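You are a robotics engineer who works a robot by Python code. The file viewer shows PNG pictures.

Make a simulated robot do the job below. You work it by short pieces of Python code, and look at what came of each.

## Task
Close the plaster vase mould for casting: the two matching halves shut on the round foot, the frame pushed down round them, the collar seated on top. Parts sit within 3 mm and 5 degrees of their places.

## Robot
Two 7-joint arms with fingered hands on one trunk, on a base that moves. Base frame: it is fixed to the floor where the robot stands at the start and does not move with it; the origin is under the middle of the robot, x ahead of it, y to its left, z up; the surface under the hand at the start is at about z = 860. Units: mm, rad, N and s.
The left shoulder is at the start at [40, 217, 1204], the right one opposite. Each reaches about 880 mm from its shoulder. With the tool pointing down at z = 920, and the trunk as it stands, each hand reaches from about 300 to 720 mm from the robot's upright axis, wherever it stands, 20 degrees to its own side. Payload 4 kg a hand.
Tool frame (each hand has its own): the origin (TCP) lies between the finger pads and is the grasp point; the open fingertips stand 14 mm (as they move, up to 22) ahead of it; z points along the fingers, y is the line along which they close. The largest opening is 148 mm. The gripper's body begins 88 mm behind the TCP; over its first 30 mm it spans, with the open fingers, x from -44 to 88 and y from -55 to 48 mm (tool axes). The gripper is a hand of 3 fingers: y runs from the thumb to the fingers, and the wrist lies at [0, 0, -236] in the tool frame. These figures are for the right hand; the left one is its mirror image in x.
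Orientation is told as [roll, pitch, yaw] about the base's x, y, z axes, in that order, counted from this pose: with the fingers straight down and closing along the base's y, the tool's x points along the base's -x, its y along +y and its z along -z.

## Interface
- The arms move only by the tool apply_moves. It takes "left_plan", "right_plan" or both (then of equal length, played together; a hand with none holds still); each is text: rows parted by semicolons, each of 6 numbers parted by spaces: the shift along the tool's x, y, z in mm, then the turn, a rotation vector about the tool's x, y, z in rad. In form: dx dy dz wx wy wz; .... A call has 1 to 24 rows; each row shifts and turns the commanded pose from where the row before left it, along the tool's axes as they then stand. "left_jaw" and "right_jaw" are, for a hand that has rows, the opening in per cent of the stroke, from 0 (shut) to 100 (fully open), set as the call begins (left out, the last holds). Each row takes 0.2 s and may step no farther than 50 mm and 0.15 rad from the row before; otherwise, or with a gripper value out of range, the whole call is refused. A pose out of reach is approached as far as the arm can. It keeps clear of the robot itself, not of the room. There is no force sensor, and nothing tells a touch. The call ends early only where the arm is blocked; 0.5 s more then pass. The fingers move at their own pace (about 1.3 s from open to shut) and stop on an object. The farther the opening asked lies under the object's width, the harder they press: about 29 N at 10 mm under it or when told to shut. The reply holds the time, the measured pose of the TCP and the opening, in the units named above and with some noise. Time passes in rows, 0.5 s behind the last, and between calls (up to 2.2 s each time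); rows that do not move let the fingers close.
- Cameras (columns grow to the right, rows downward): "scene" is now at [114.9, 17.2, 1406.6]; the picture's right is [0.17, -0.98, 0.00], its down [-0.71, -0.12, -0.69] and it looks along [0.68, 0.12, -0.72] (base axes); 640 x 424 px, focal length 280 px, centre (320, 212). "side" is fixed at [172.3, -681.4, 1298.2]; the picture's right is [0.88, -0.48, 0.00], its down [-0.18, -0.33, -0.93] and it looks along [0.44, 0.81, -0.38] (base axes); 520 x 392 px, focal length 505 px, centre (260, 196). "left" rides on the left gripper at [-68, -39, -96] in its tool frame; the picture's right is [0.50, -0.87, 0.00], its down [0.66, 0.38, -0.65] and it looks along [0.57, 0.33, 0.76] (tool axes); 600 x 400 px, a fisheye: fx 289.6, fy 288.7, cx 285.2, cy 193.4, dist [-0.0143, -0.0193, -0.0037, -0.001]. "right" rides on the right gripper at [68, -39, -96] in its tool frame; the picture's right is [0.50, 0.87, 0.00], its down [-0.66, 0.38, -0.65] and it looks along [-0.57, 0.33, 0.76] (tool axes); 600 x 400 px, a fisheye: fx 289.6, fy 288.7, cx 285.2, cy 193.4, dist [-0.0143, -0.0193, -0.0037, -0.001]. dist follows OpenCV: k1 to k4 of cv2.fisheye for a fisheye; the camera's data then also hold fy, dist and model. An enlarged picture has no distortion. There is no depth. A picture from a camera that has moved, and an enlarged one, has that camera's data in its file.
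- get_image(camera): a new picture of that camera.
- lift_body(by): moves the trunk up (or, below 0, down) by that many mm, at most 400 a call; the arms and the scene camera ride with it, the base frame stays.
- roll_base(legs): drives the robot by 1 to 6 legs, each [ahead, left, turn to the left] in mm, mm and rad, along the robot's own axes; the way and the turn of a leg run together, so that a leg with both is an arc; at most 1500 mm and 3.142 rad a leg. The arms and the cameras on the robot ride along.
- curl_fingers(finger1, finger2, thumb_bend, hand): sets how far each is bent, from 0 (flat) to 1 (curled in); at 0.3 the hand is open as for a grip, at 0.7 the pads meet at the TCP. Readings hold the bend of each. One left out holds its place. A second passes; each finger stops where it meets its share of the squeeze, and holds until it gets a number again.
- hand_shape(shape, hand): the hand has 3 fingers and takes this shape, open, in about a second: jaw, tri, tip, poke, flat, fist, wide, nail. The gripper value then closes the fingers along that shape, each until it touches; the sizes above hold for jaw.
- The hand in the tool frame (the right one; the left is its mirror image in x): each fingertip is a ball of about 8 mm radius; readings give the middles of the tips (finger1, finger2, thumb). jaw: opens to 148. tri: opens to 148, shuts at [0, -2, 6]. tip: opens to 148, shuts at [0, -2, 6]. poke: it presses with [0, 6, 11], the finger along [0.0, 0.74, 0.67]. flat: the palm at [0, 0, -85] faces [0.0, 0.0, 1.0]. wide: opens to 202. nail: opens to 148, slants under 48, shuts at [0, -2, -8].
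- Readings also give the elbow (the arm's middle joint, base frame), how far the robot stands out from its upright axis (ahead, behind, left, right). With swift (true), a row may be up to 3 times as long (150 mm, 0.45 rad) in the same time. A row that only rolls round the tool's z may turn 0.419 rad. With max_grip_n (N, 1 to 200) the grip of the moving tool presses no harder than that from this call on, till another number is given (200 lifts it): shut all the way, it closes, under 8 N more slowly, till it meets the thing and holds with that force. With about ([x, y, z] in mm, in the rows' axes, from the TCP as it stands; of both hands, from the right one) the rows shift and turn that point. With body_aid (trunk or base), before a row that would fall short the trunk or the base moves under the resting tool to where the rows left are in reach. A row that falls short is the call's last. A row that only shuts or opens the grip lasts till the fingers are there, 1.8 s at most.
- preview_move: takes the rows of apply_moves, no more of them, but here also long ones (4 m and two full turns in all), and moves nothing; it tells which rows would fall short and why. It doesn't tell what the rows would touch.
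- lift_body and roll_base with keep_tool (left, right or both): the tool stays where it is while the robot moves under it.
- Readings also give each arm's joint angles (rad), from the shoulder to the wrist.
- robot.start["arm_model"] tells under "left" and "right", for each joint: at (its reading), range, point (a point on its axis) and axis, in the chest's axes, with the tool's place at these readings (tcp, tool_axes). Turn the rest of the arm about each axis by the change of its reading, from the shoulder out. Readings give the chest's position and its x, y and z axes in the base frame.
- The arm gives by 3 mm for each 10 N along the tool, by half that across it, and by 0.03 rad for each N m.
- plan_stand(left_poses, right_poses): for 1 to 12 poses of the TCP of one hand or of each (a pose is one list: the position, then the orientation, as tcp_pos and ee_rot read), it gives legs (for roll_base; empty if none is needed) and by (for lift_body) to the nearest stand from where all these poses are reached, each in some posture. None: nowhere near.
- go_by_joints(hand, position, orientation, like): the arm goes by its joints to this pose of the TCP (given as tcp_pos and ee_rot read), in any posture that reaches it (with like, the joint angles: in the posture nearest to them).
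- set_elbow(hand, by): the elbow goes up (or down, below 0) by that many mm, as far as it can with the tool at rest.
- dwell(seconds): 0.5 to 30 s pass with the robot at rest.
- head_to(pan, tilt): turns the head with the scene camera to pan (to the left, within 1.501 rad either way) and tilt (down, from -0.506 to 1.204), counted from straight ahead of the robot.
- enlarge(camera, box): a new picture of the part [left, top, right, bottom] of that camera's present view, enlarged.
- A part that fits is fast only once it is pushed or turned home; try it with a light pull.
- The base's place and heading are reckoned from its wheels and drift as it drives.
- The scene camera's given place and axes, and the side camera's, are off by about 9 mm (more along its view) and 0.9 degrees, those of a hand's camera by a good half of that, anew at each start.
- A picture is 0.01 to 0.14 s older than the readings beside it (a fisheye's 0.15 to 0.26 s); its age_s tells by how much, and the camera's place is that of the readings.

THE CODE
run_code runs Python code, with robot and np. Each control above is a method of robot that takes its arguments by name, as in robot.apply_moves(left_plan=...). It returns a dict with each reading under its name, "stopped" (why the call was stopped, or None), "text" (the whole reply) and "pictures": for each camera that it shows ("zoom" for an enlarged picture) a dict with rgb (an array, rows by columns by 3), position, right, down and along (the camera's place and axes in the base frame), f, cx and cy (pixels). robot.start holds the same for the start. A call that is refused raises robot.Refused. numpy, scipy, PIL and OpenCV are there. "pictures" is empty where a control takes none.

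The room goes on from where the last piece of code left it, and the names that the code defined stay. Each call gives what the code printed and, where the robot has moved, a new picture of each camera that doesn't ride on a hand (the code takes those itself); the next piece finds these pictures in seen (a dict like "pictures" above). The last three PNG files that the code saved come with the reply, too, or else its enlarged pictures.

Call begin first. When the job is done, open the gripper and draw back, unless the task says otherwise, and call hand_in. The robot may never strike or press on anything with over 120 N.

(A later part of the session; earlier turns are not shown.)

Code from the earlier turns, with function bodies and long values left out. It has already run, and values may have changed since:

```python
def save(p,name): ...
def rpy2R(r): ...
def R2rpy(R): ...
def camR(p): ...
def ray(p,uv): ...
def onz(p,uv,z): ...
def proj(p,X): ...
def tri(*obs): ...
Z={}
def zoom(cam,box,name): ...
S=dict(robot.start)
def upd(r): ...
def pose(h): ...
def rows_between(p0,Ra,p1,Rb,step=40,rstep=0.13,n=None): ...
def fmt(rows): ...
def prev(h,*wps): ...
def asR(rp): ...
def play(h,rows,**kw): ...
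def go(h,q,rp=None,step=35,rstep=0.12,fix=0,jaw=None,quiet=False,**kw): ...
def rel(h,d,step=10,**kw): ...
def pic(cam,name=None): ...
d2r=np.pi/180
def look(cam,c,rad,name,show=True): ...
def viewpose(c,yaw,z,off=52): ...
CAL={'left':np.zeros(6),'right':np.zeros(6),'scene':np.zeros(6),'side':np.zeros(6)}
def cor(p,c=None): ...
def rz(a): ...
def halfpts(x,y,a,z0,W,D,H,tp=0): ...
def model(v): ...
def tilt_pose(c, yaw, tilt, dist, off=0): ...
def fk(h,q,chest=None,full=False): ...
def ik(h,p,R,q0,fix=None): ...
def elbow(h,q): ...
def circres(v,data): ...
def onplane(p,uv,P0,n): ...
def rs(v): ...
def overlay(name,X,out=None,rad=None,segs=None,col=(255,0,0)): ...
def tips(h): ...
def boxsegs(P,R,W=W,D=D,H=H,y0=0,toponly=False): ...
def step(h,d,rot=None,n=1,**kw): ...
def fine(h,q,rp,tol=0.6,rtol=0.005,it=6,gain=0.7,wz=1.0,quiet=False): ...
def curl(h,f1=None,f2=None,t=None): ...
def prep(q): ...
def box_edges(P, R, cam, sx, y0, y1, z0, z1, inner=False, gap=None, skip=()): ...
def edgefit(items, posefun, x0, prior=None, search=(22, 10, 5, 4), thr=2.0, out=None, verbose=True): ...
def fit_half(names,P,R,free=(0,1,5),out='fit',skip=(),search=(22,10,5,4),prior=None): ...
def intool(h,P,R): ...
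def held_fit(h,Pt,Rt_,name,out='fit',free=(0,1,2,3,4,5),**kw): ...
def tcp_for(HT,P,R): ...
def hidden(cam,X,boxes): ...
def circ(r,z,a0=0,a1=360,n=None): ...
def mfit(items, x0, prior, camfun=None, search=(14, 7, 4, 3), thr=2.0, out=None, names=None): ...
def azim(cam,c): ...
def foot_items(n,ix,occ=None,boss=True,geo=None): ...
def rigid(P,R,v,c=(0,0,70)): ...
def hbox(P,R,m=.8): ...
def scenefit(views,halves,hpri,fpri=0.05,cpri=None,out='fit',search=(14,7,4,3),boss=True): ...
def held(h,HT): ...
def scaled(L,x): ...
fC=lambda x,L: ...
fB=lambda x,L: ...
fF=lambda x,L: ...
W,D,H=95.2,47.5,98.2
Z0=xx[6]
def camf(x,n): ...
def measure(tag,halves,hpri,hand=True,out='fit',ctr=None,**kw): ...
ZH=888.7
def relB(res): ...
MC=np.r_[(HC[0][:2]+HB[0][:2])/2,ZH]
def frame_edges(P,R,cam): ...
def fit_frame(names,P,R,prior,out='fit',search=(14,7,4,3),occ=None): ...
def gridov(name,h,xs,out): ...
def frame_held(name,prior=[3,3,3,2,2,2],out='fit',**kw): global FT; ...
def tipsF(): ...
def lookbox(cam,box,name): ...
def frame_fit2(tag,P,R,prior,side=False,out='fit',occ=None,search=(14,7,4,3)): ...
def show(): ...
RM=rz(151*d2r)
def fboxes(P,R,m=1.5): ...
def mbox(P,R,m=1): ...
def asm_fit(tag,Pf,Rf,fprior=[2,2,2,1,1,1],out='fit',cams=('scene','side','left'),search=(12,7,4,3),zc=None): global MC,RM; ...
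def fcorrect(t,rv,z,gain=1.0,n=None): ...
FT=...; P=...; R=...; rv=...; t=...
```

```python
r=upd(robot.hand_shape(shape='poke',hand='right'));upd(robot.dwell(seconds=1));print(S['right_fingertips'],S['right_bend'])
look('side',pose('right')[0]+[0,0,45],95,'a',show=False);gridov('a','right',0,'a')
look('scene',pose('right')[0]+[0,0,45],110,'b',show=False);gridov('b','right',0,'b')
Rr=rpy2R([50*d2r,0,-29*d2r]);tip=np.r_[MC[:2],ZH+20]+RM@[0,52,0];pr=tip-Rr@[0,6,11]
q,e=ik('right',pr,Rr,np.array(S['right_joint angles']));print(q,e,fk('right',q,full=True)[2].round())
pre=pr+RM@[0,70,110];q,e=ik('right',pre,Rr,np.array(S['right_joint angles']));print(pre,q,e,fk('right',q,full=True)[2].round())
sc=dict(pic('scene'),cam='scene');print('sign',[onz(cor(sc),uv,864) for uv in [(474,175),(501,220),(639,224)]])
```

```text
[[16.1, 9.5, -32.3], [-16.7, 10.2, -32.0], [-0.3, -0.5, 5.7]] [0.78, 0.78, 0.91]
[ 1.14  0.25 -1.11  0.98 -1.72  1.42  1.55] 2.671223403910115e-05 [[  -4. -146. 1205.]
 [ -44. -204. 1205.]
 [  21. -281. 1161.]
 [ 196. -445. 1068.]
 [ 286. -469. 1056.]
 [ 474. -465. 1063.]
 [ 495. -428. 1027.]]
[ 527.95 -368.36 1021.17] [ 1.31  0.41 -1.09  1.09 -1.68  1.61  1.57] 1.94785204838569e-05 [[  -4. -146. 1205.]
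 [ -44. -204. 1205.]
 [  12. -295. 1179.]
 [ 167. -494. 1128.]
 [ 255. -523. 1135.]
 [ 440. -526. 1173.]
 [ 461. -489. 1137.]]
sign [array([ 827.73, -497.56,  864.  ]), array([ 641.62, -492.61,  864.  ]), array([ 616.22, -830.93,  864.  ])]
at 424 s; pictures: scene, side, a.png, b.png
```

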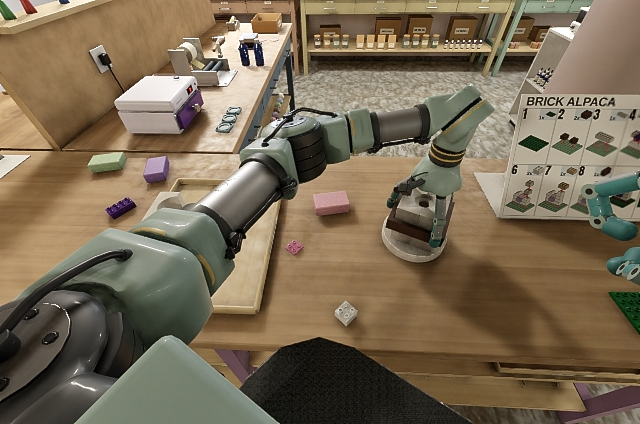

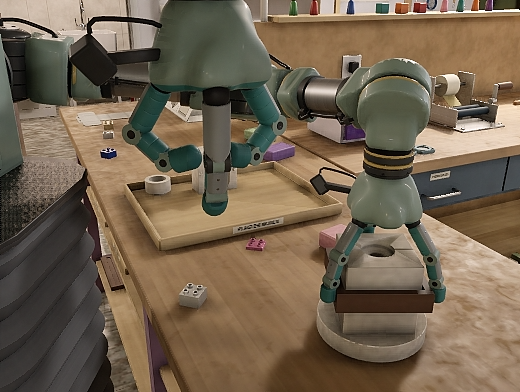

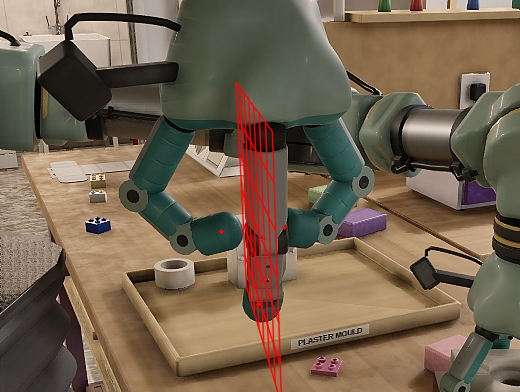

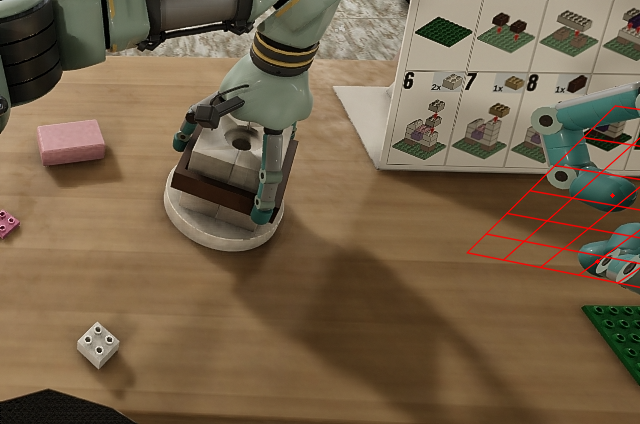

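```python
aR=np.arctan2(RM[1,0],RM[0,0])-np.pi
Rr=rpy2R([48*d2r,0,aR]);TIP=np.array(S['right_fingertips'][2])
def rtcp(n,z,lat=0): return MC+RM@[lat,n,z]-Rr@TIP
def rtip(): return RM.T@(tips('right')[2]-MC)
l0=pose('left')[0]
print(prev('right',(rtcp(150,150),Rr),(rtcp(110,28),Rr),(rtcp(63,25),Rr),(rtcp(63,11),Rr)))
go('right',rtcp(150,150),Rr,step=25,rstep=0.08);print('left shift',pose('left')[0]-l0)
go('right',rtcp(110,27),Rr,step=12);fine('right',rtcp(110,26),Rr,tol=1,it=3);print(rtip(),'left shift',pose('left')[0]-l0);show()
P,R,t,rv=asm_fit('V',*held('left',FT),cams=('scene','left'),out=None)
look('scene',MC+RM@[0,60,40],130,'a');overlay('a',tips('right')[2],rad=9)
p=pic('right','b');p['cam']='right'
```

```text
every row is in reach
right fingertips at the last pose, as now bent (base frame): [[537.0, -318.0, 932.0], [566.0, -333.0, 933.0], [562.0, -306.0, 900.0]]
right at [ 518.3 -384.6 1043.8] [0.837, 0.002, -0.506] err [0.11 0.78 0.91] w 0.0
left shift [0.1 0.1 0.4]
right at [ 535.8 -350.3  919.4] [0.837, 0.002, -0.506] err [-1.77  0.09 -0.49] w 0.0
right fine [ 537.7 -350.4  918.4] [0.838, -0.005, -0.506] err [ 0.13 -0.01 -0.49] it 2
[ -0.14 109.94  25.52] left shift [0.1 0.1 0.5]
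    [0.32, 0.33, 0.33] [[-67.9, 37.6, 6.4], [67.0, 37.9, 7.2], [0.3, -72.8, 6.8]] gap 134.9 138.4
n 359 med 0.24 inl 0.94
foot [ 593.27 -250.07] mould [ 593.03 -250.93  888.7 ] 150.84
frame vs mould [ 0.27 -0.23 41.71] rot [ 0.03 -0.36 -0.04]
at 433 s; pictures: scene, side, a.png, b.png
```

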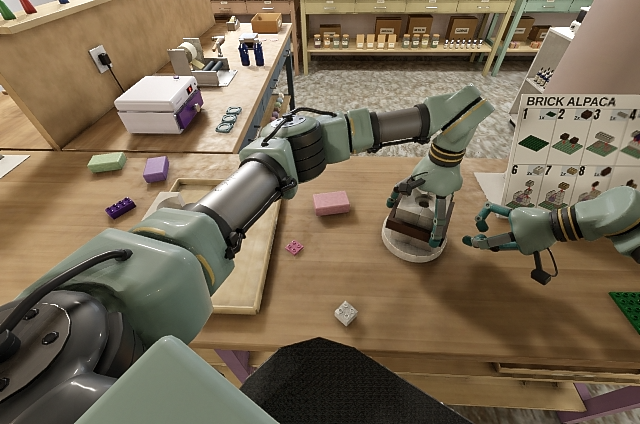

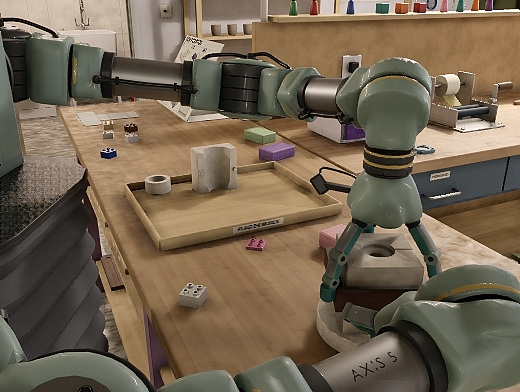

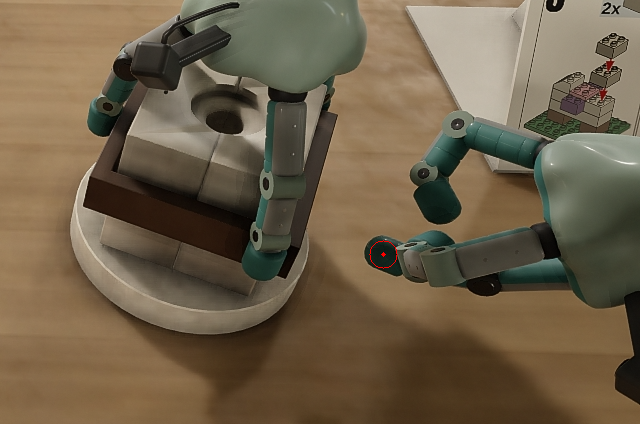

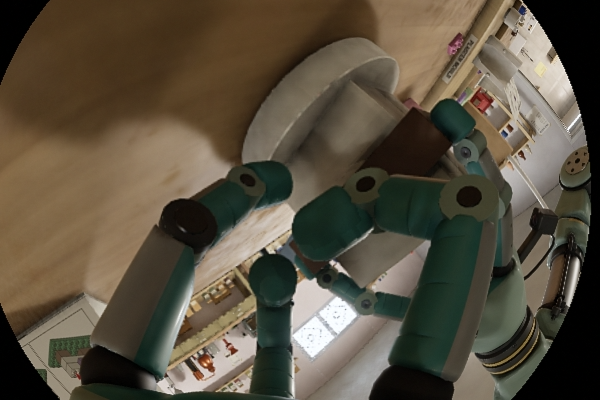

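```python
go('right',rtcp(80,25),Rr,step=8);go('right',rtcp(66,25),Rr,step=4);fine('right',rtcp(64.5,25),Rr,tol=0.9,it=3);print(rtip(),S['right_fingertips']);show()
P,R,t,rv=asm_fit('W',*held('left',FT),cams=('scene','left'),out=None)
look('scene',MC+RM@[0,45,45],75,'a');overlay('a',tips('right')[2],rad=9)
lookbox('right',[170,60,430,320],'b');save(Z['b'],'b.png')
```

```text
right at [ 551.1 -325.6  919.2] [0.837, 0.003, -0.506] err [-0.8  -1.54  1.31] w 0.0
right at [ 558.3 -311.6  916.5] [0.837, 0.003, -0.506] err [-0.42  0.23 -1.39] w 0.0
right fine [ 558.5 -310.1  918.3] [0.839, -0.002, -0.506] err [-0.95  0.42  0.41] it 2
[ 1.03 64.59 25.42] [[16.1, 9.5, -32.3], [-16.7, 10.2, -32.0], [-0.3, -0.5, 5.7]]
    [0.32, 0.33, 0.34] [[-67.4, 39.7, 6.1], [67.0, 37.9, 7.2], [-0.5, -73.3, 7.7]] gap 134.4 138.3
n 337 med 0.26 inl 0.93
foot [ 593.2  -250.03] mould [ 593.08 -250.96  888.7 ] 150.84
frame vs mould [ 0.31 -0.23 41.8 ] rot [-0.01 -0.11  0.11]
at 439 s; pictures: scene, side, a.png, b.png
```

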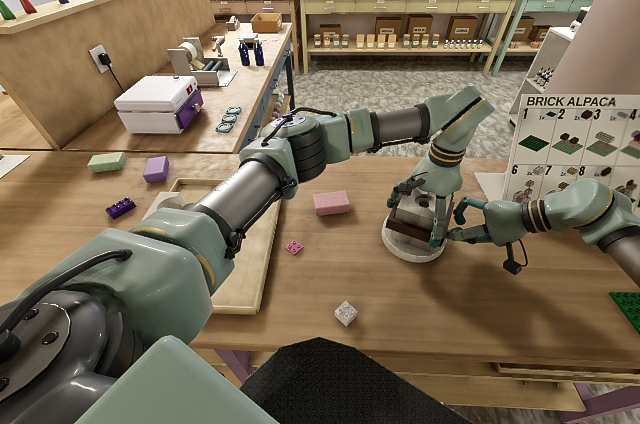

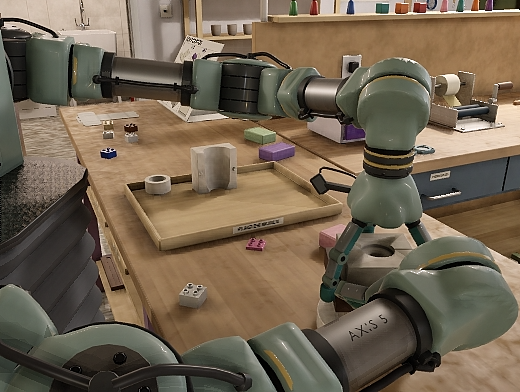

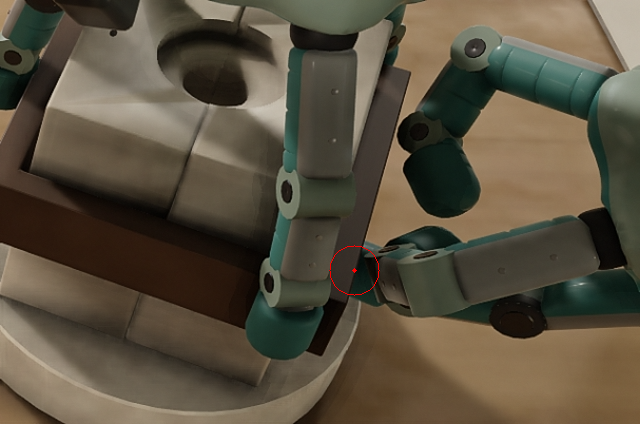

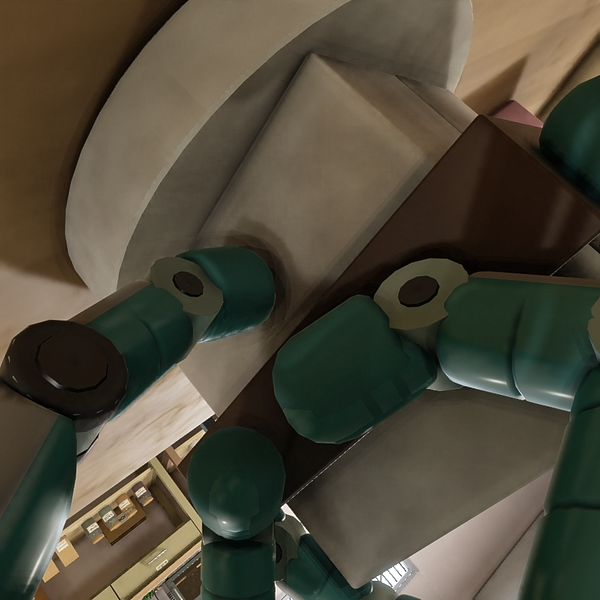

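```python
FT=intool('left',P,R)
step('left',[0,0,-3.5],n=3);show();step('right',RM@[0,-0.5,2.0],n=2);print(rtip())
P,R,t,rv=asm_fit('X',*held('left',FT),cams=('scene','left'),out=None)
upd(robot.apply_moves(left_plan='0 0 0 0 0 0',left_jaw=76));upd(robot.dwell(seconds=0.7));show();print(rtip())
P,R,t,rv=asm_fit('Y',P-[0,0,5],R,fprior=[1,1,8,4,3,1],cams=('scene','left'),search=(30,15,7,4,3))
lookbox('right',[170,60,430,320],'b');save(Z['b'],'b.png')
```

```text
[0.32, 0.33, 0.34] [[-67.6, 39.1, 5.2], [67.0, 37.9, 7.2], [-0.5, -73.3, 7.7]] gap 134.6 138.2
[ 0.01 65.48 25.92]
n 346 med 0.2 inl 0.94
foot [ 592.98 -250.  ] mould [ 593.05 -250.97  888.7 ] 150.93
frame vs mould [ 0.58 -0.06 37.85] rot [ 0.03 -0.16  0.11]
    [0.28, 0.27, 0.27] [[-73.4, 42.0, 3.2], [73.9, 43.6, 4.0], [0.3, -84.6, 4.4]] gap 147.3 152.3
[ 0.14 65.15 26.02]
n 367 med 0.16 inl 0.95
foot [ 593.04 -249.98] mould [ 592.94 -250.93  888.7 ] 150.91
frame vs mould [-0.28  0.7  32.5 ] rot [ 3.16  1.19 -0.07]
at 443 s; pictures: scene, side, fit.png, b.png
```

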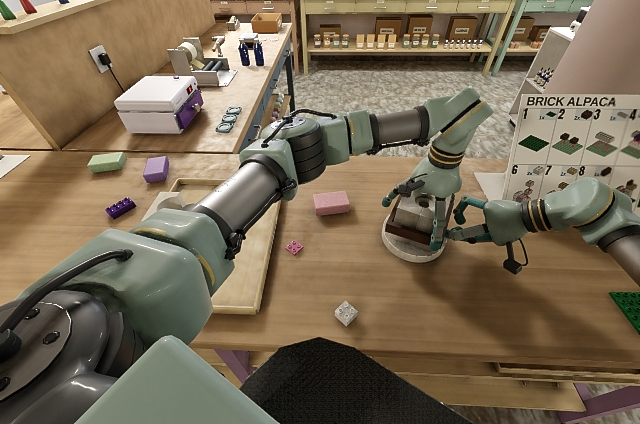

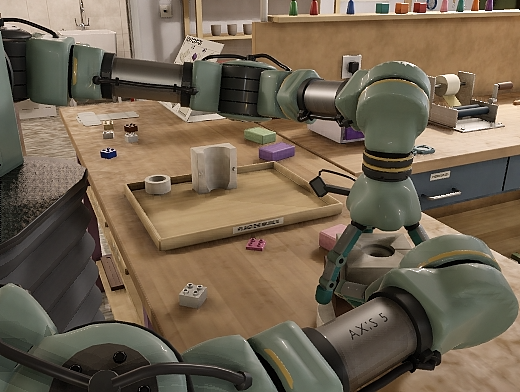

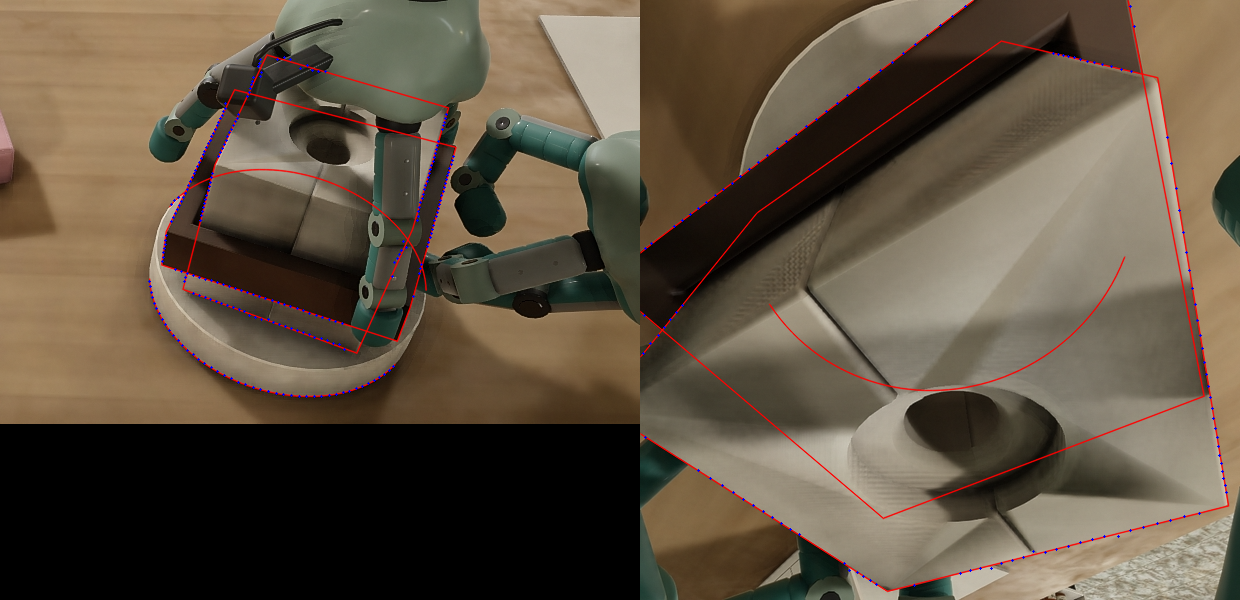

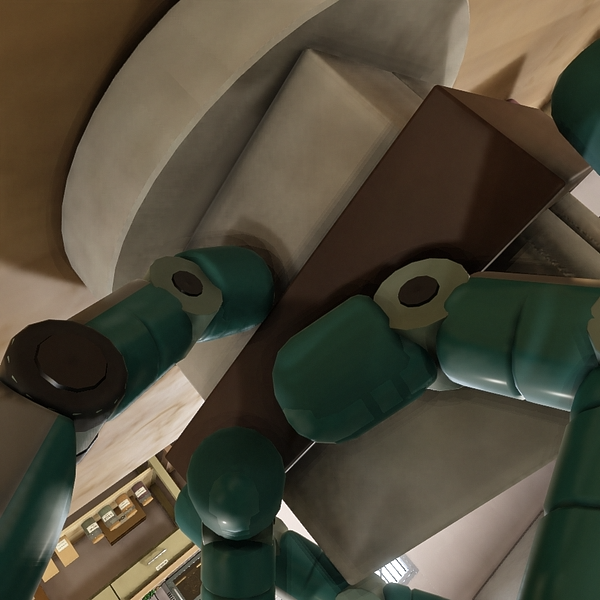

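```python
p,Rl=pose('left');go('left',p+[0,0,85]+RM@[0,-2,0],Rl,step=10,jaw=80)
step('right',[0,0,-13.5],n=7);print(rtip())
P,R,t,rv=asm_fit('Z',P-[0,0,13.5],R,fprior=[1,1,8,3,3,1],cams=('scene','left'),search=(25,12,6,3))
lookbox('right',[170,60,430,320],'b');save(Z['b'],'b.png')
```

```text
left at [ 590.2 -253.7 1030.5] [-0.008, 0.001, 2.625] err [0.63 1.25 0.3 ] w 157.6
[ 0.26 63.64 14.33]
n 408 med 0.16 inl 0.99
foot [ 593.2  -249.91] mould [ 593.2  -250.73  888.7 ] 151.0
frame vs mould [-0.2   0.97 32.96] rot [ 3.19  1.66 -0.2 ]
at 448 s; pictures: scene, side, fit.png, b.png
```

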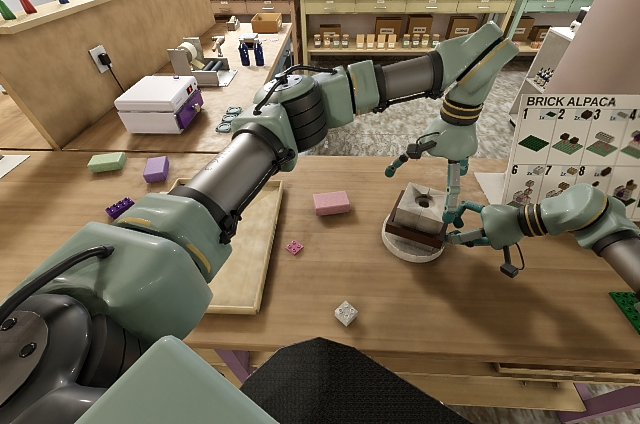

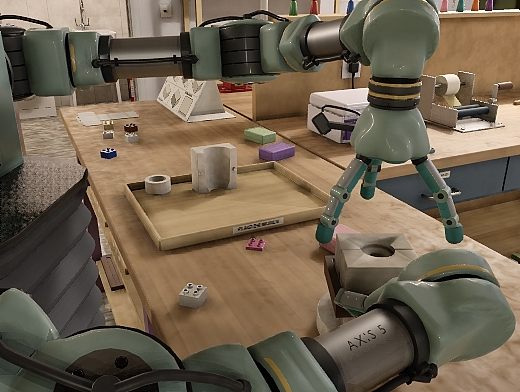

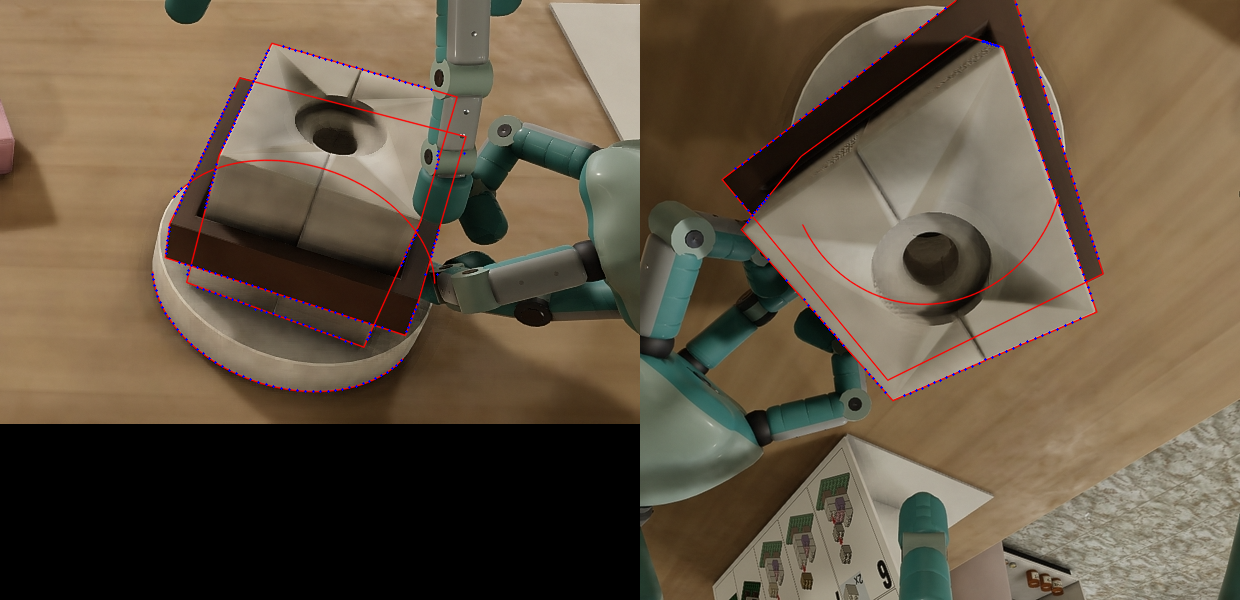

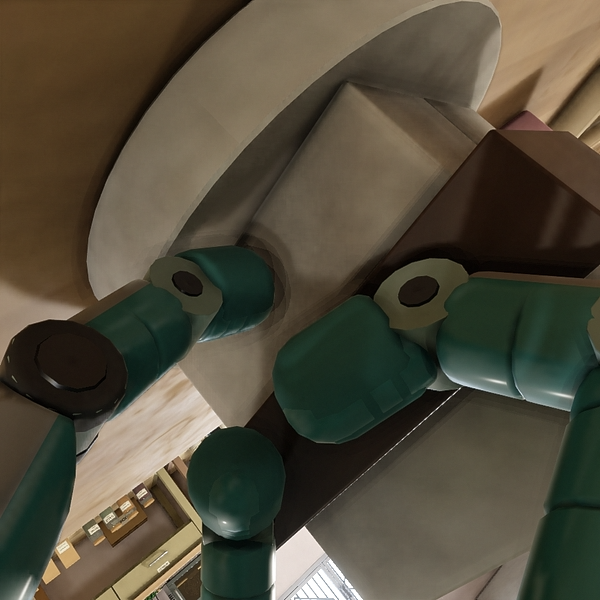

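```python
go('right',rtcp(78,15),Rr,step=5);go('right',rtcp(78,50),Rr,step=8);fine('right',rtcp(75,50),Rr,tol=1,it=2);print(rtip())
for i in range(6):
    step('right',RM@[0,-1.2,0]);print(rtip(),RM.T@(pose('right')[0]+Rr@TIP-MC),S['right_fingertips'][2],S['right_bend'])
    if (RM.T@(pose('right')[0]+Rr@TIP-MC))[1]<70.3: break
P,R,t,rv=asm_fit('a1',P,R,fprior=[1,1,3,2,2,1],cams=('scene','left'),out=None)
look('scene',MC+RM@[0,55,50],60,'a');overlay('a',tips('right')[2],rad=9)
lookbox('right',[200,100,380,280],'b');save(Z['b'],'b.png')
```

```text
right at [ 554.1 -323.2  907.8] [0.836, 0.005, -0.505] err [ 0.87 -0.98 -0.09] w 0.0
right at [ 552.2 -321.6  942. ] [0.832, -0.005, -0.506] err [-1.03  0.62 -0.89] w 0.0
right fine [ 555.2 -319.8  944.5] [0.841, 0.0, -0.504] err [ 0.51 -0.2   1.61] it 1
[-0.54 74.91 51.63]
[-0.63 74.87 51.52] [-0.63 74.88 51.51] [-0.3, -0.5, 5.7] [0.78, 0.78, 0.9]
[ 0.95 73.68 50.63] [ 0.94 73.69 50.61] [-0.3, -0.5, 5.7] [0.78, 0.78, 0.9]
[ 0.81 71.66 50.03] [ 0.8  71.67 50.01] [-0.3, -0.5, 5.7] [0.78, 0.78, 0.9]
[ 0.88 70.09 49.53] [ 0.87 70.11 49.51] [-0.3, -0.5, 5.7] [0.78, 0.78, 0.9]
n 422 med 0.14 inl 0.99
foot [ 593.24 -249.81] mould [ 593.32 -250.67  888.7 ] 151.01
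frame vs mould [-0.12  0.95 32.91] rot [ 3.15  1.59 -0.18]
at 453 s; pictures: scene, side, a.png, b.png
```

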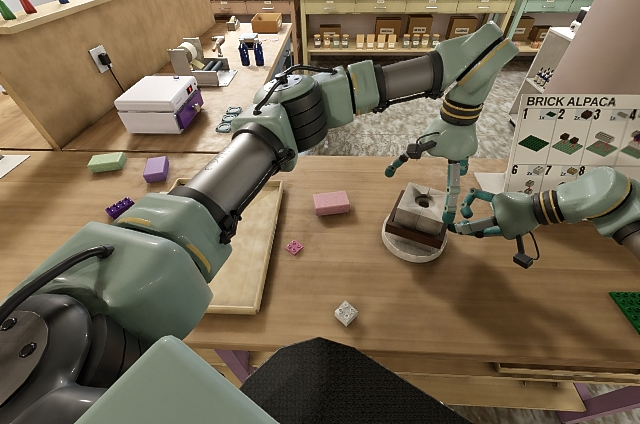

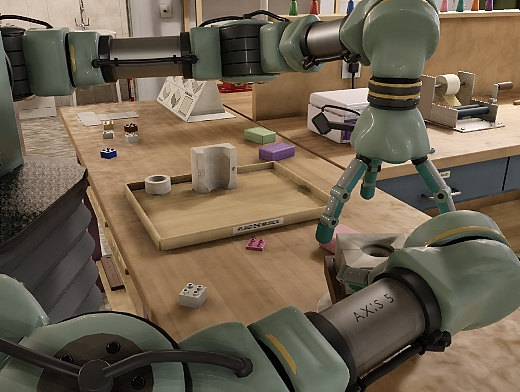

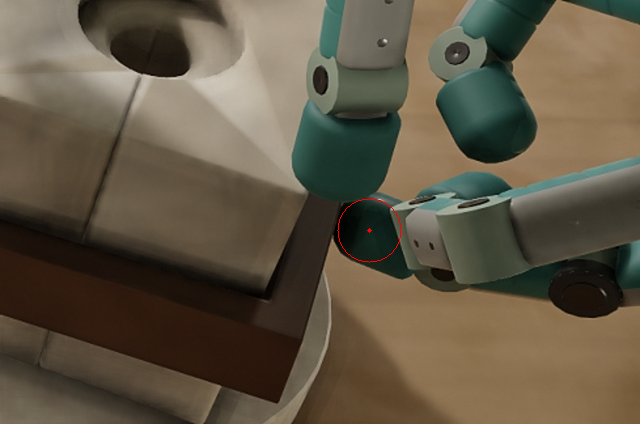

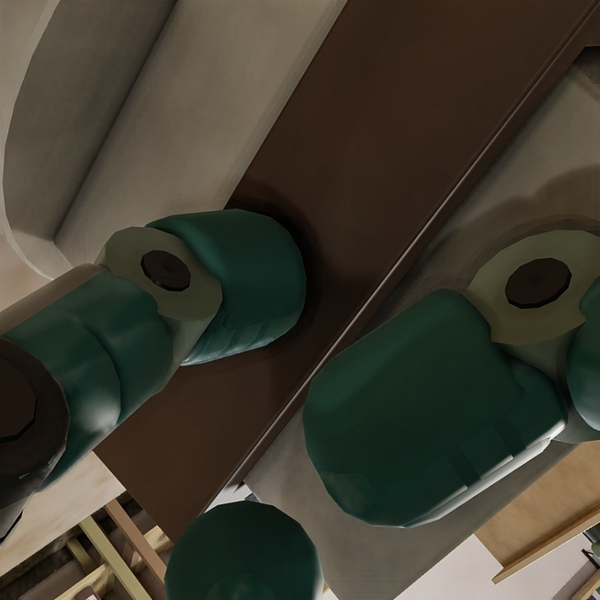

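```python
step('right',RM@[0,-1.7,0]);print(rtip(),S['right_fingertips'][2]);step('right',RM@[0,-1.7,0]);print(rtip(),S['right_fingertips'][2])
P,R,t,rv=asm_fit('a2',P,R,fprior=[1,1,3,2,2,1],cams=('scene','left'),out=None)
step('right',RM@[0,-0.5,-6],n=4);print(rtip(),S['right_fingertips'][2])
P,R,t,rv=asm_fit('a3',P-[0,0,3],R,fprior=[1,1,6,3,3,1],cams=('scene','left'),search=(22,12,6,3))
lookbox('right',[200,100,380,280],'b');save(Z['b'],'b.png')
```

```text
[ 0.52 67.91 51.03] [-0.3, -0.5, 5.7]
[ 1.44 68.3  50.63] [-0.3, -0.5, 5.7]
n 319 med 0.18 inl 0.89
foot [ 593.4  -249.99] mould [ 593.41 -250.68  888.7 ] 151.0
frame vs mould [ 2.37  1.32 32.49] rot [ 9.   -3.28 -0.46]
[ 0.07 65.6  44.33] [-0.3, -0.5, 5.7]
n 357 med 0.17 inl 0.86
foot [ 593.42 -249.82] mould [ 593.07 -250.36  888.7 ] 151.04
frame vs mould [ 4.59  1.68 13.2 ] rot [  8.09 -21.48  -1.46]
at 455 s; pictures: scene, side, fit.png, b.png
```

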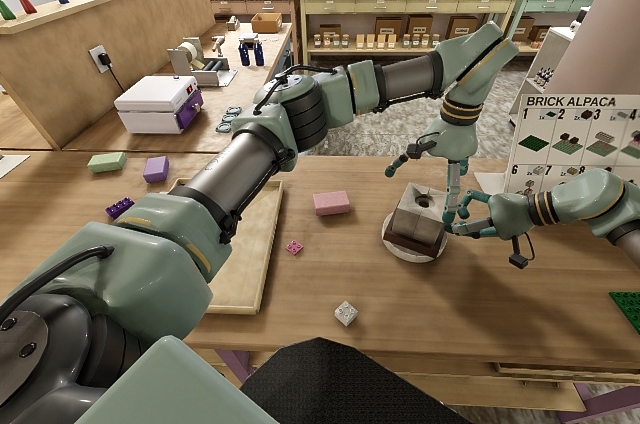

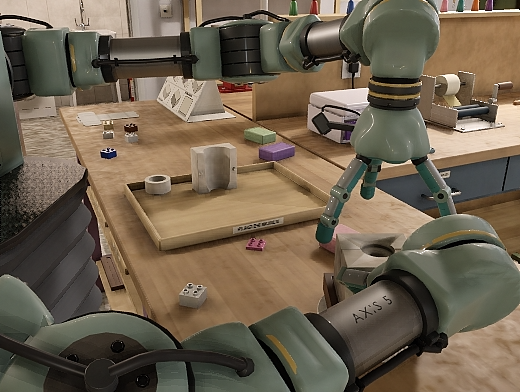

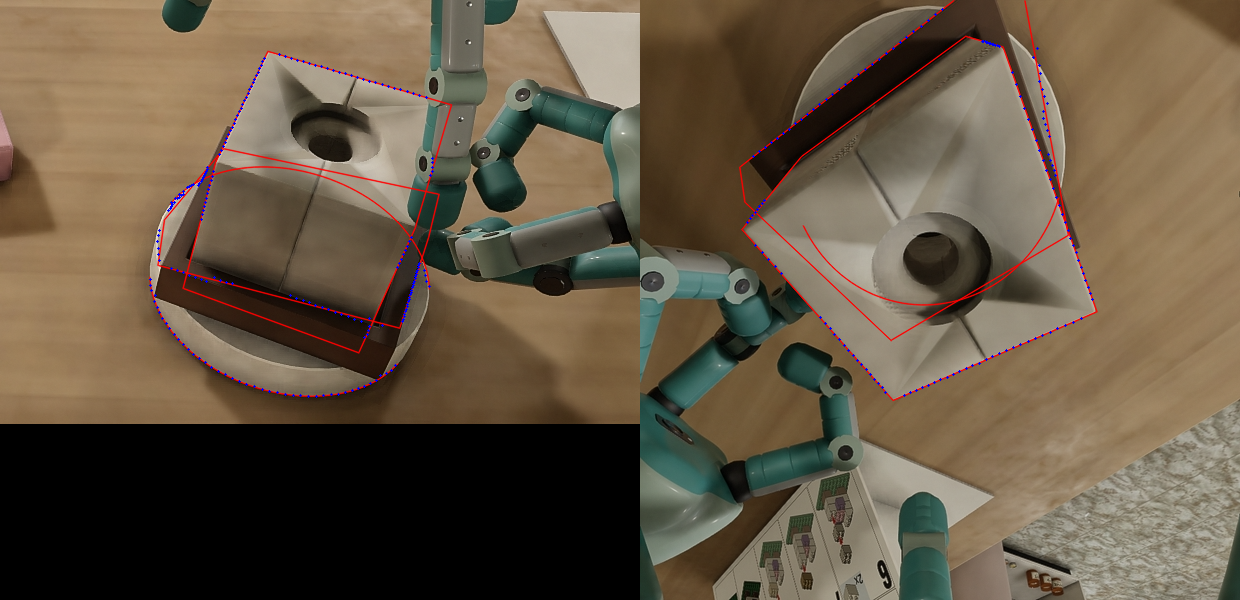

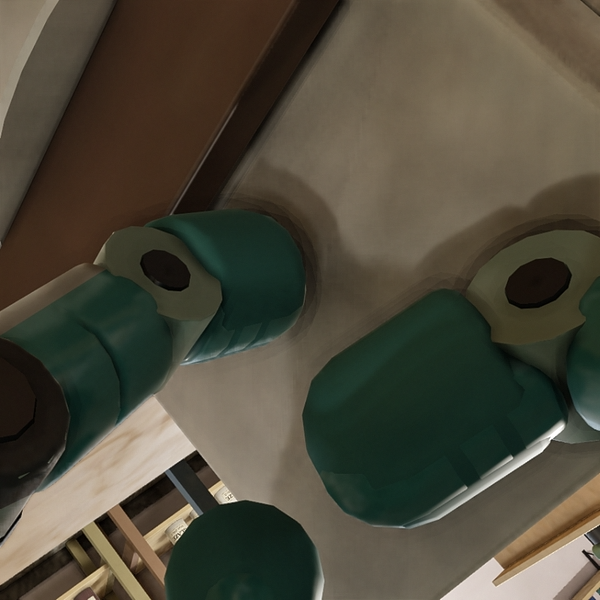

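```python
P,R,t,rv=asm_fit('a4',MC.copy(),RM.copy(),fprior=[1,1,4,2,2,1],cams=('scene','left'),search=(12,6,3))
# fingertip slanted down onto the frame's top edge
Rr=rpy2R([30*d2r,0,aR])
print(prev('right',(rtcp(70,60),Rr),(rtcp(60.5,36),Rr)).split('\n')[0])
for nm,v in dict(knuckle=(56,33,-52),distal=(31,18,-28),ftip=(16,10,-32),palm=(35,40,-88)).items(): print(nm,RM.T@(rtcp(60.5,36)+Rr@np.array(v)-MC))
```

```text
n 434 med 0.16 inl 1.0
foot [ 593.31 -249.63] mould [ 593.14 -250.39  888.7 ] 151.01
frame vs mould [-0.36  0.54 -0.82] rot [ 0.05 -0.21  0.02]
every row is in reach
knuckle [ 56.3   60.36 102.72]
distal [31.3  61.34 74.44]
ftip [16.3  70.26 73.9 ]
palm [ 35.3   72.29 137.4 ]
at 455 s; pictures: scene, side, fit.png
```

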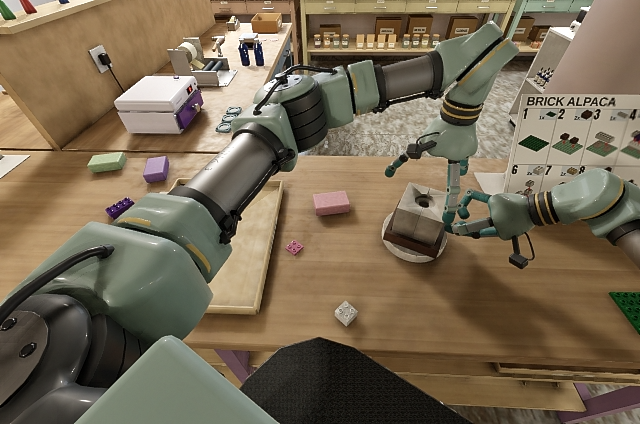

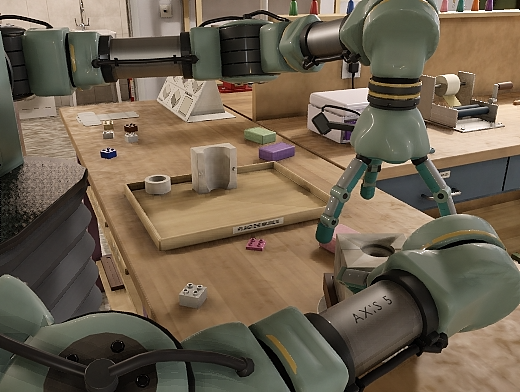

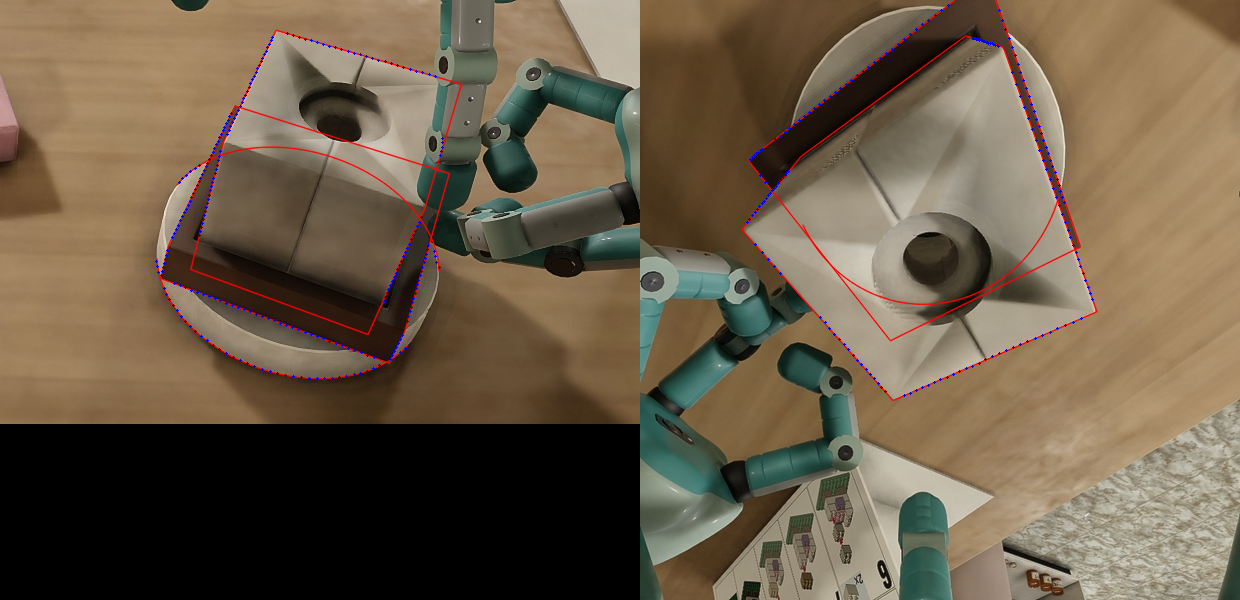

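```python
Rr=rpy2R([48*d2r,0,aR])
go('right',rtcp(62,43),Rr,step=3);print(rtip())
for i in range(3): step('right',[0,0,-3.2],n=2);print(rtip(),S['right_fingertips'][2])
lookbox('right',[200,100,380,280],'b');save(Z['b'],'b.png')
P,R,t,rv=asm_fit('a5',P,R,fprior=[1,1,2,1,1,1],cams=('scene','left'),search=(8,5,3),out=None)
step('right',RM@[0,2,12],n=3)
go('right',rtcp(120,70),Rr,step=12);go('right',rtcp(160,170),Rr,step=25)
go('right',[320,-340,1150],[0,0,-0.3],step=30,rstep=0.1)
r=upd(robot.hand_shape(shape='jaw',hand='right'))
P,R,t,rv=asm_fit('a6',P,R,fprior=[1,1,2,1,1,1],search=(8,5,3))
```

```text
right at [ 560.1 -308.1  937. ] [0.841, 0.001, -0.505] err [-0.84 -0.21  1.11] w 0.0
[ 0.64 62.58 44.13]
[-0.08 63.24 39.71] [-0.3, -0.5, 5.7]
[ 0.95 63.71 36.19] [-0.3, -0.5, 5.7]
[ 1.38 63.72 34.  ] [-0.3, -0.5, 5.7]
n 415 med 0.14 inl 0.99
foot [ 593.34 -249.68] mould [ 593.21 -250.44  888.7 ] 150.98
frame vs mould [-0.38  0.53 -0.66] rot [0.02 0.02 0.04]
right at [ 532.8 -359.9  963.3] [0.84, 0.002, -0.506] err [-0.06 -1.25  0.41] w 0.0
right at [ 512.9 -393.2 1063.4] [0.84, 0.002, -0.506] err [-0.55  0.43  0.51] w 0.0
right at [ 320.  -339.1 1149. ] [-0.002, 0.0, -0.301] err [ 0.   0.9 -1. ] w 0.0
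n 662 med 0.16 inl 1.0
foot [ 593.34 -249.97] mould [ 593.14 -250.52  888.7 ] 151.1
frame vs mould [-0.3   0.6  -0.43] rot [ 0.07 -0.02 -0.02]
at 466 s; pictures: scene, side, b.png, fit.png
```

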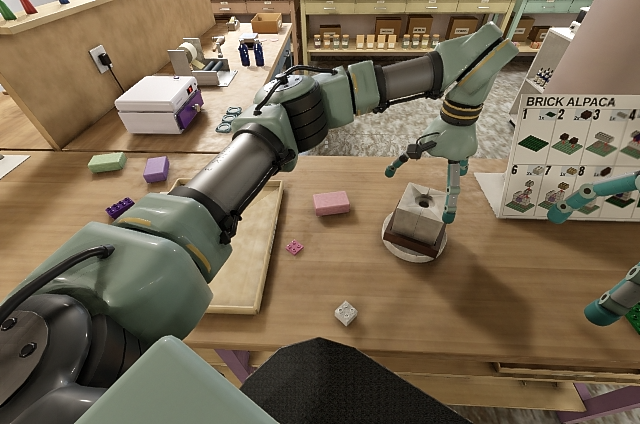

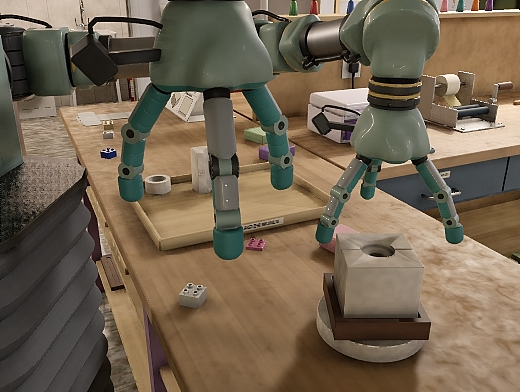

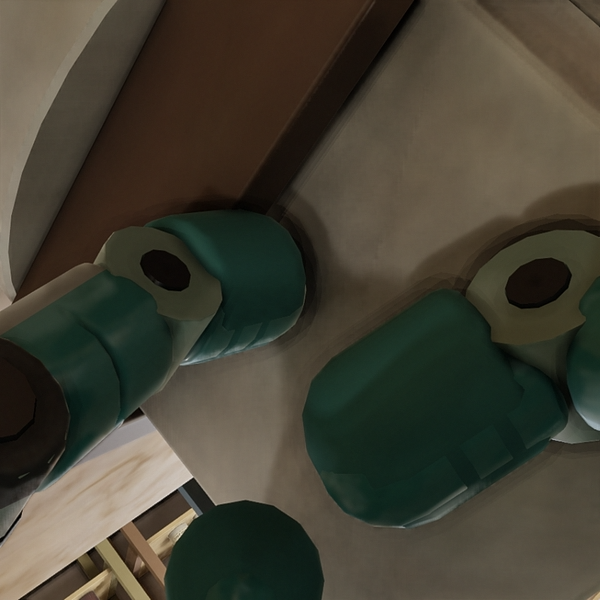

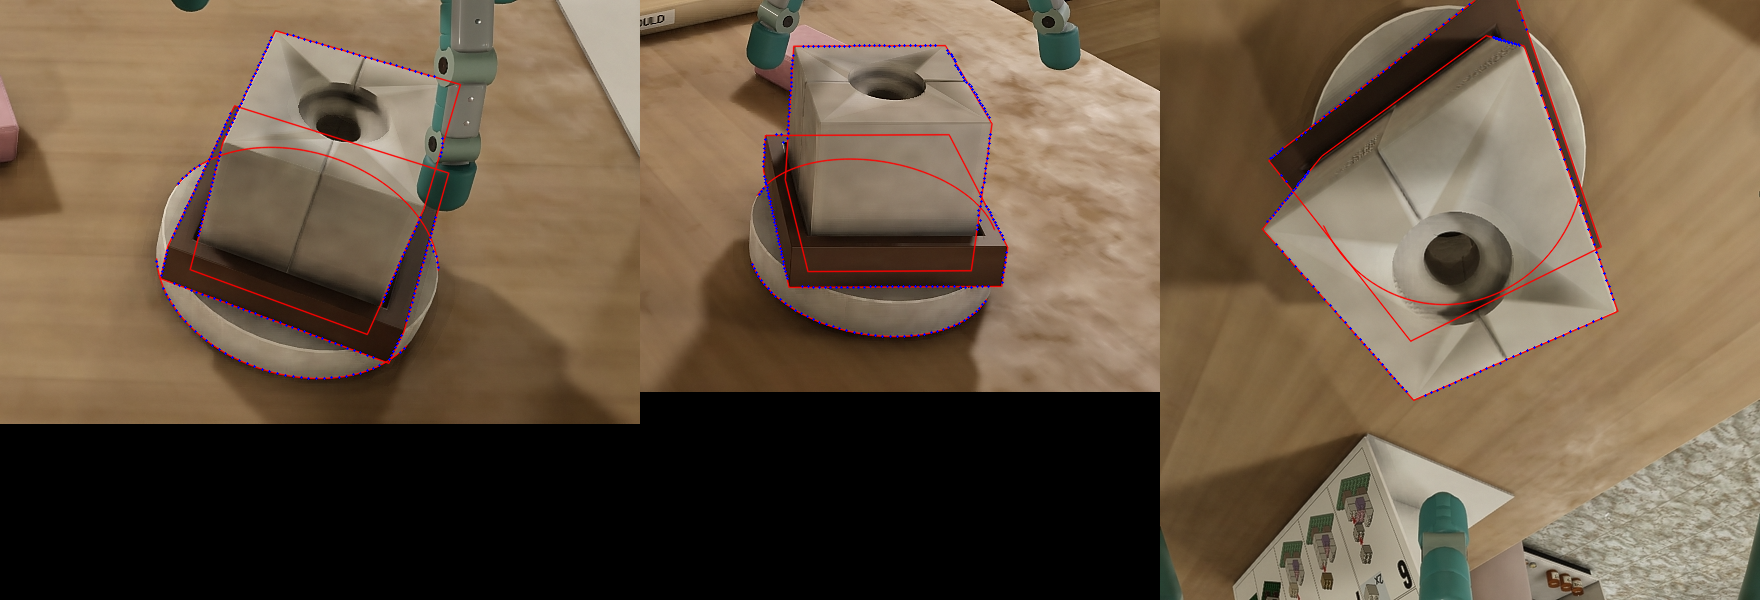

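```python
FRM=(P,R)
go('left',[620,-150,1070],[0,0,140*d2r]);r=upd(robot.hand_shape(shape='tri',hand='left'))
go('left',[560,200,1060],[0,0,115*d2r],jaw=52);KC=np.array([495.5,374.5,Z0])
go('left',[KC[0],KC[1],1020],[0,0,115*d2r]);go('left',[KC[0],KC[1],965],[0,0,115*d2r],step=12);upd(robot.dwell(seconds=0.5));show();print(S['left_joint angles'])
look('left',KC+[0,0,20],60,'k2');zoom('side',[135,165,185,205],'k3');Z['k3']['cam']='side'
KG=np.array([29,33.5,20,7.5])  # radius, top, hole radius, body's lower edge
def collar_items(n,PR,geo,occ=None,low=True):
    az=azim(cor(Z[n])['position'],PR(None)[0]);it=[]
    def mk(k):
        def fun(x,L):
            g=geo(x);r,z=[(g[0],g[1]),(g[2],g[1]),(g[0],g[3])][k];P,R=PR(x)
            return P+np.c_[L[:,0]*r/29,L[:,1]*r/29,np.full(len(L),z)]@R.T
        return fun
    it.append((n,circ(29,0,az+85,az+275),mk(0),occ));it.append((n,circ(29,0,az-85,az+85),mk(1),occ))
    if low: it.append((n,circ(29,0,az-60,az+60),mk(2),occ))
    return it
vs=['k0','k1','k2','k3'];items=[]
PRk=lambda x:(KC if x is None else np.r_[x[:2],Z0],np.eye(3))
for n in vs: items+=collar_items(n,PRk,lambda x:x[2:6],low=n!='k1')
camf=lambda x,n:cor(Z[n],CAL[Z[n]['cam']]+np.r_[x[6+3*vs.index(n):9+3*vs.index(n)],0,0,0])
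x=mfit(items,np.r_[KC[:2],KG,np.zeros(12)],[4,4,2,4,2,4]+[.3]*9+[1]*3,camf,search=(25,12,5,3),out=None);print(x)
```

```text
left at [ 619.9 -150.4 1068.3] [0.006, 0.005, 2.445] err [-0.1 -0.4 -1.7] w 157.6
left at [ 559.1  201.4 1061.8] [-0.005, -0.002, 2.012] err [-0.9  1.4  1.8] w 76.7
left at [ 496.3  373.4 1021.1] [0.002, 0.0, 2.001] err [ 0.8 -1.1  1.1] w 76.7
left at [496.3 376.3 965.5] [0.004, 0.0, 2.012] err [0.8 1.8 0.5] w 76.7
    [0.49, 0.49, 0.49] [[-39.8, 22.9, 5.8], [40.4, 22.4, 6.8], [0.1, -46.6, 6.1]] gap 80.2 76.7
[1.674, 2.105, -1.604, 2.154, -2.255, 2.019, 0.414]
n 225 med 0.15 inl 1.0
[495.83 374.93  28.91  33.17  19.91   6.28  -0.19  -0.35  -0.01   0.29  -0.24   0.42  -0.42   0.6   -0.25  -0.04  -1.26  -0.54]
at 476 s; pictures: scene, side, k2.png, k3.png
```

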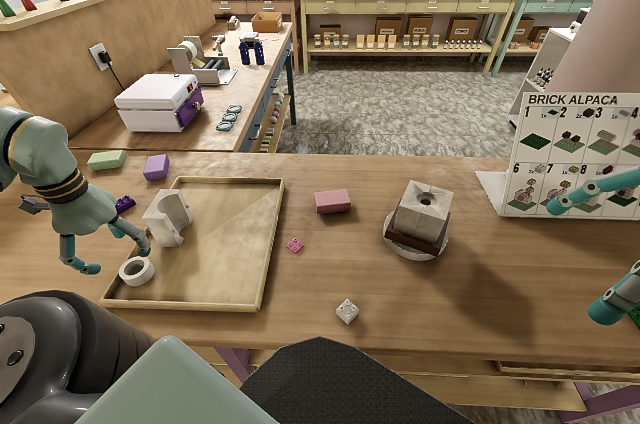

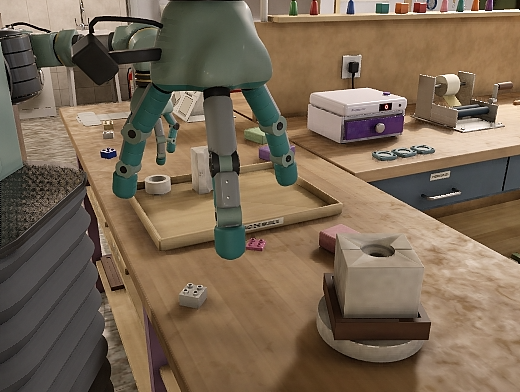

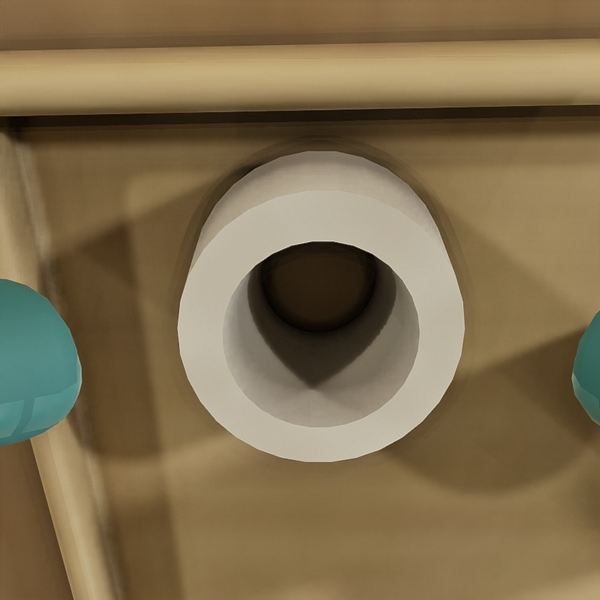

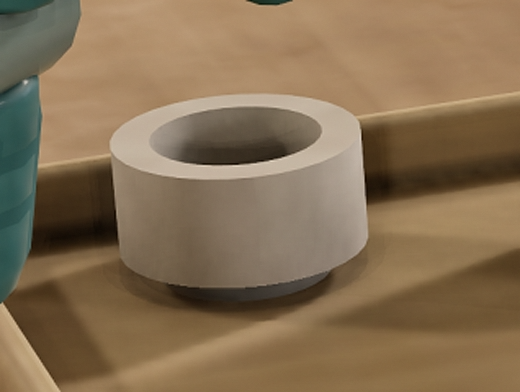

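```python
KC=np.r_[x[:2],Z0];KG=x[2:6].copy()
q=cor(Z['k2']);print('rim inner',[onz(q,uv,883) for uv in [(100,113),(500,106),(40,250),(70,400)]])
upd(robot.apply_moves(left_plan='0 0 0 0 0 0',left_jaw=49))
go('left',[KC[0],KC[1],915],[0,0,115*d2r],step=10);fine('left',[KC[0],KC[1],912],[0,0,115*d2r],tol=1,it=3);print(tips('left'))
```

```text
rim inner [array([457.56, 416.11, 883.  ]), array([532.94, 410.74, 883.  ]), array([438.65, 392.09, 883.  ]), array([435.37, 357.  , 883.  ])]
left at [495.6 374.6 913.8] [0.0, 0.0, 2.001] err [-0.23 -0.33 -1.2 ] w 72.4
left fine [495.9 374.4 912.9] [-0.003, -0.006, 2.004] err [ 0.07 -0.53  0.9 ] it 2
[[459.93 399.57 906.36]
 [492.21 330.98 906.51]
 [536.45 392.53 907.03]]
at 480 s; pictures: scene, side
```

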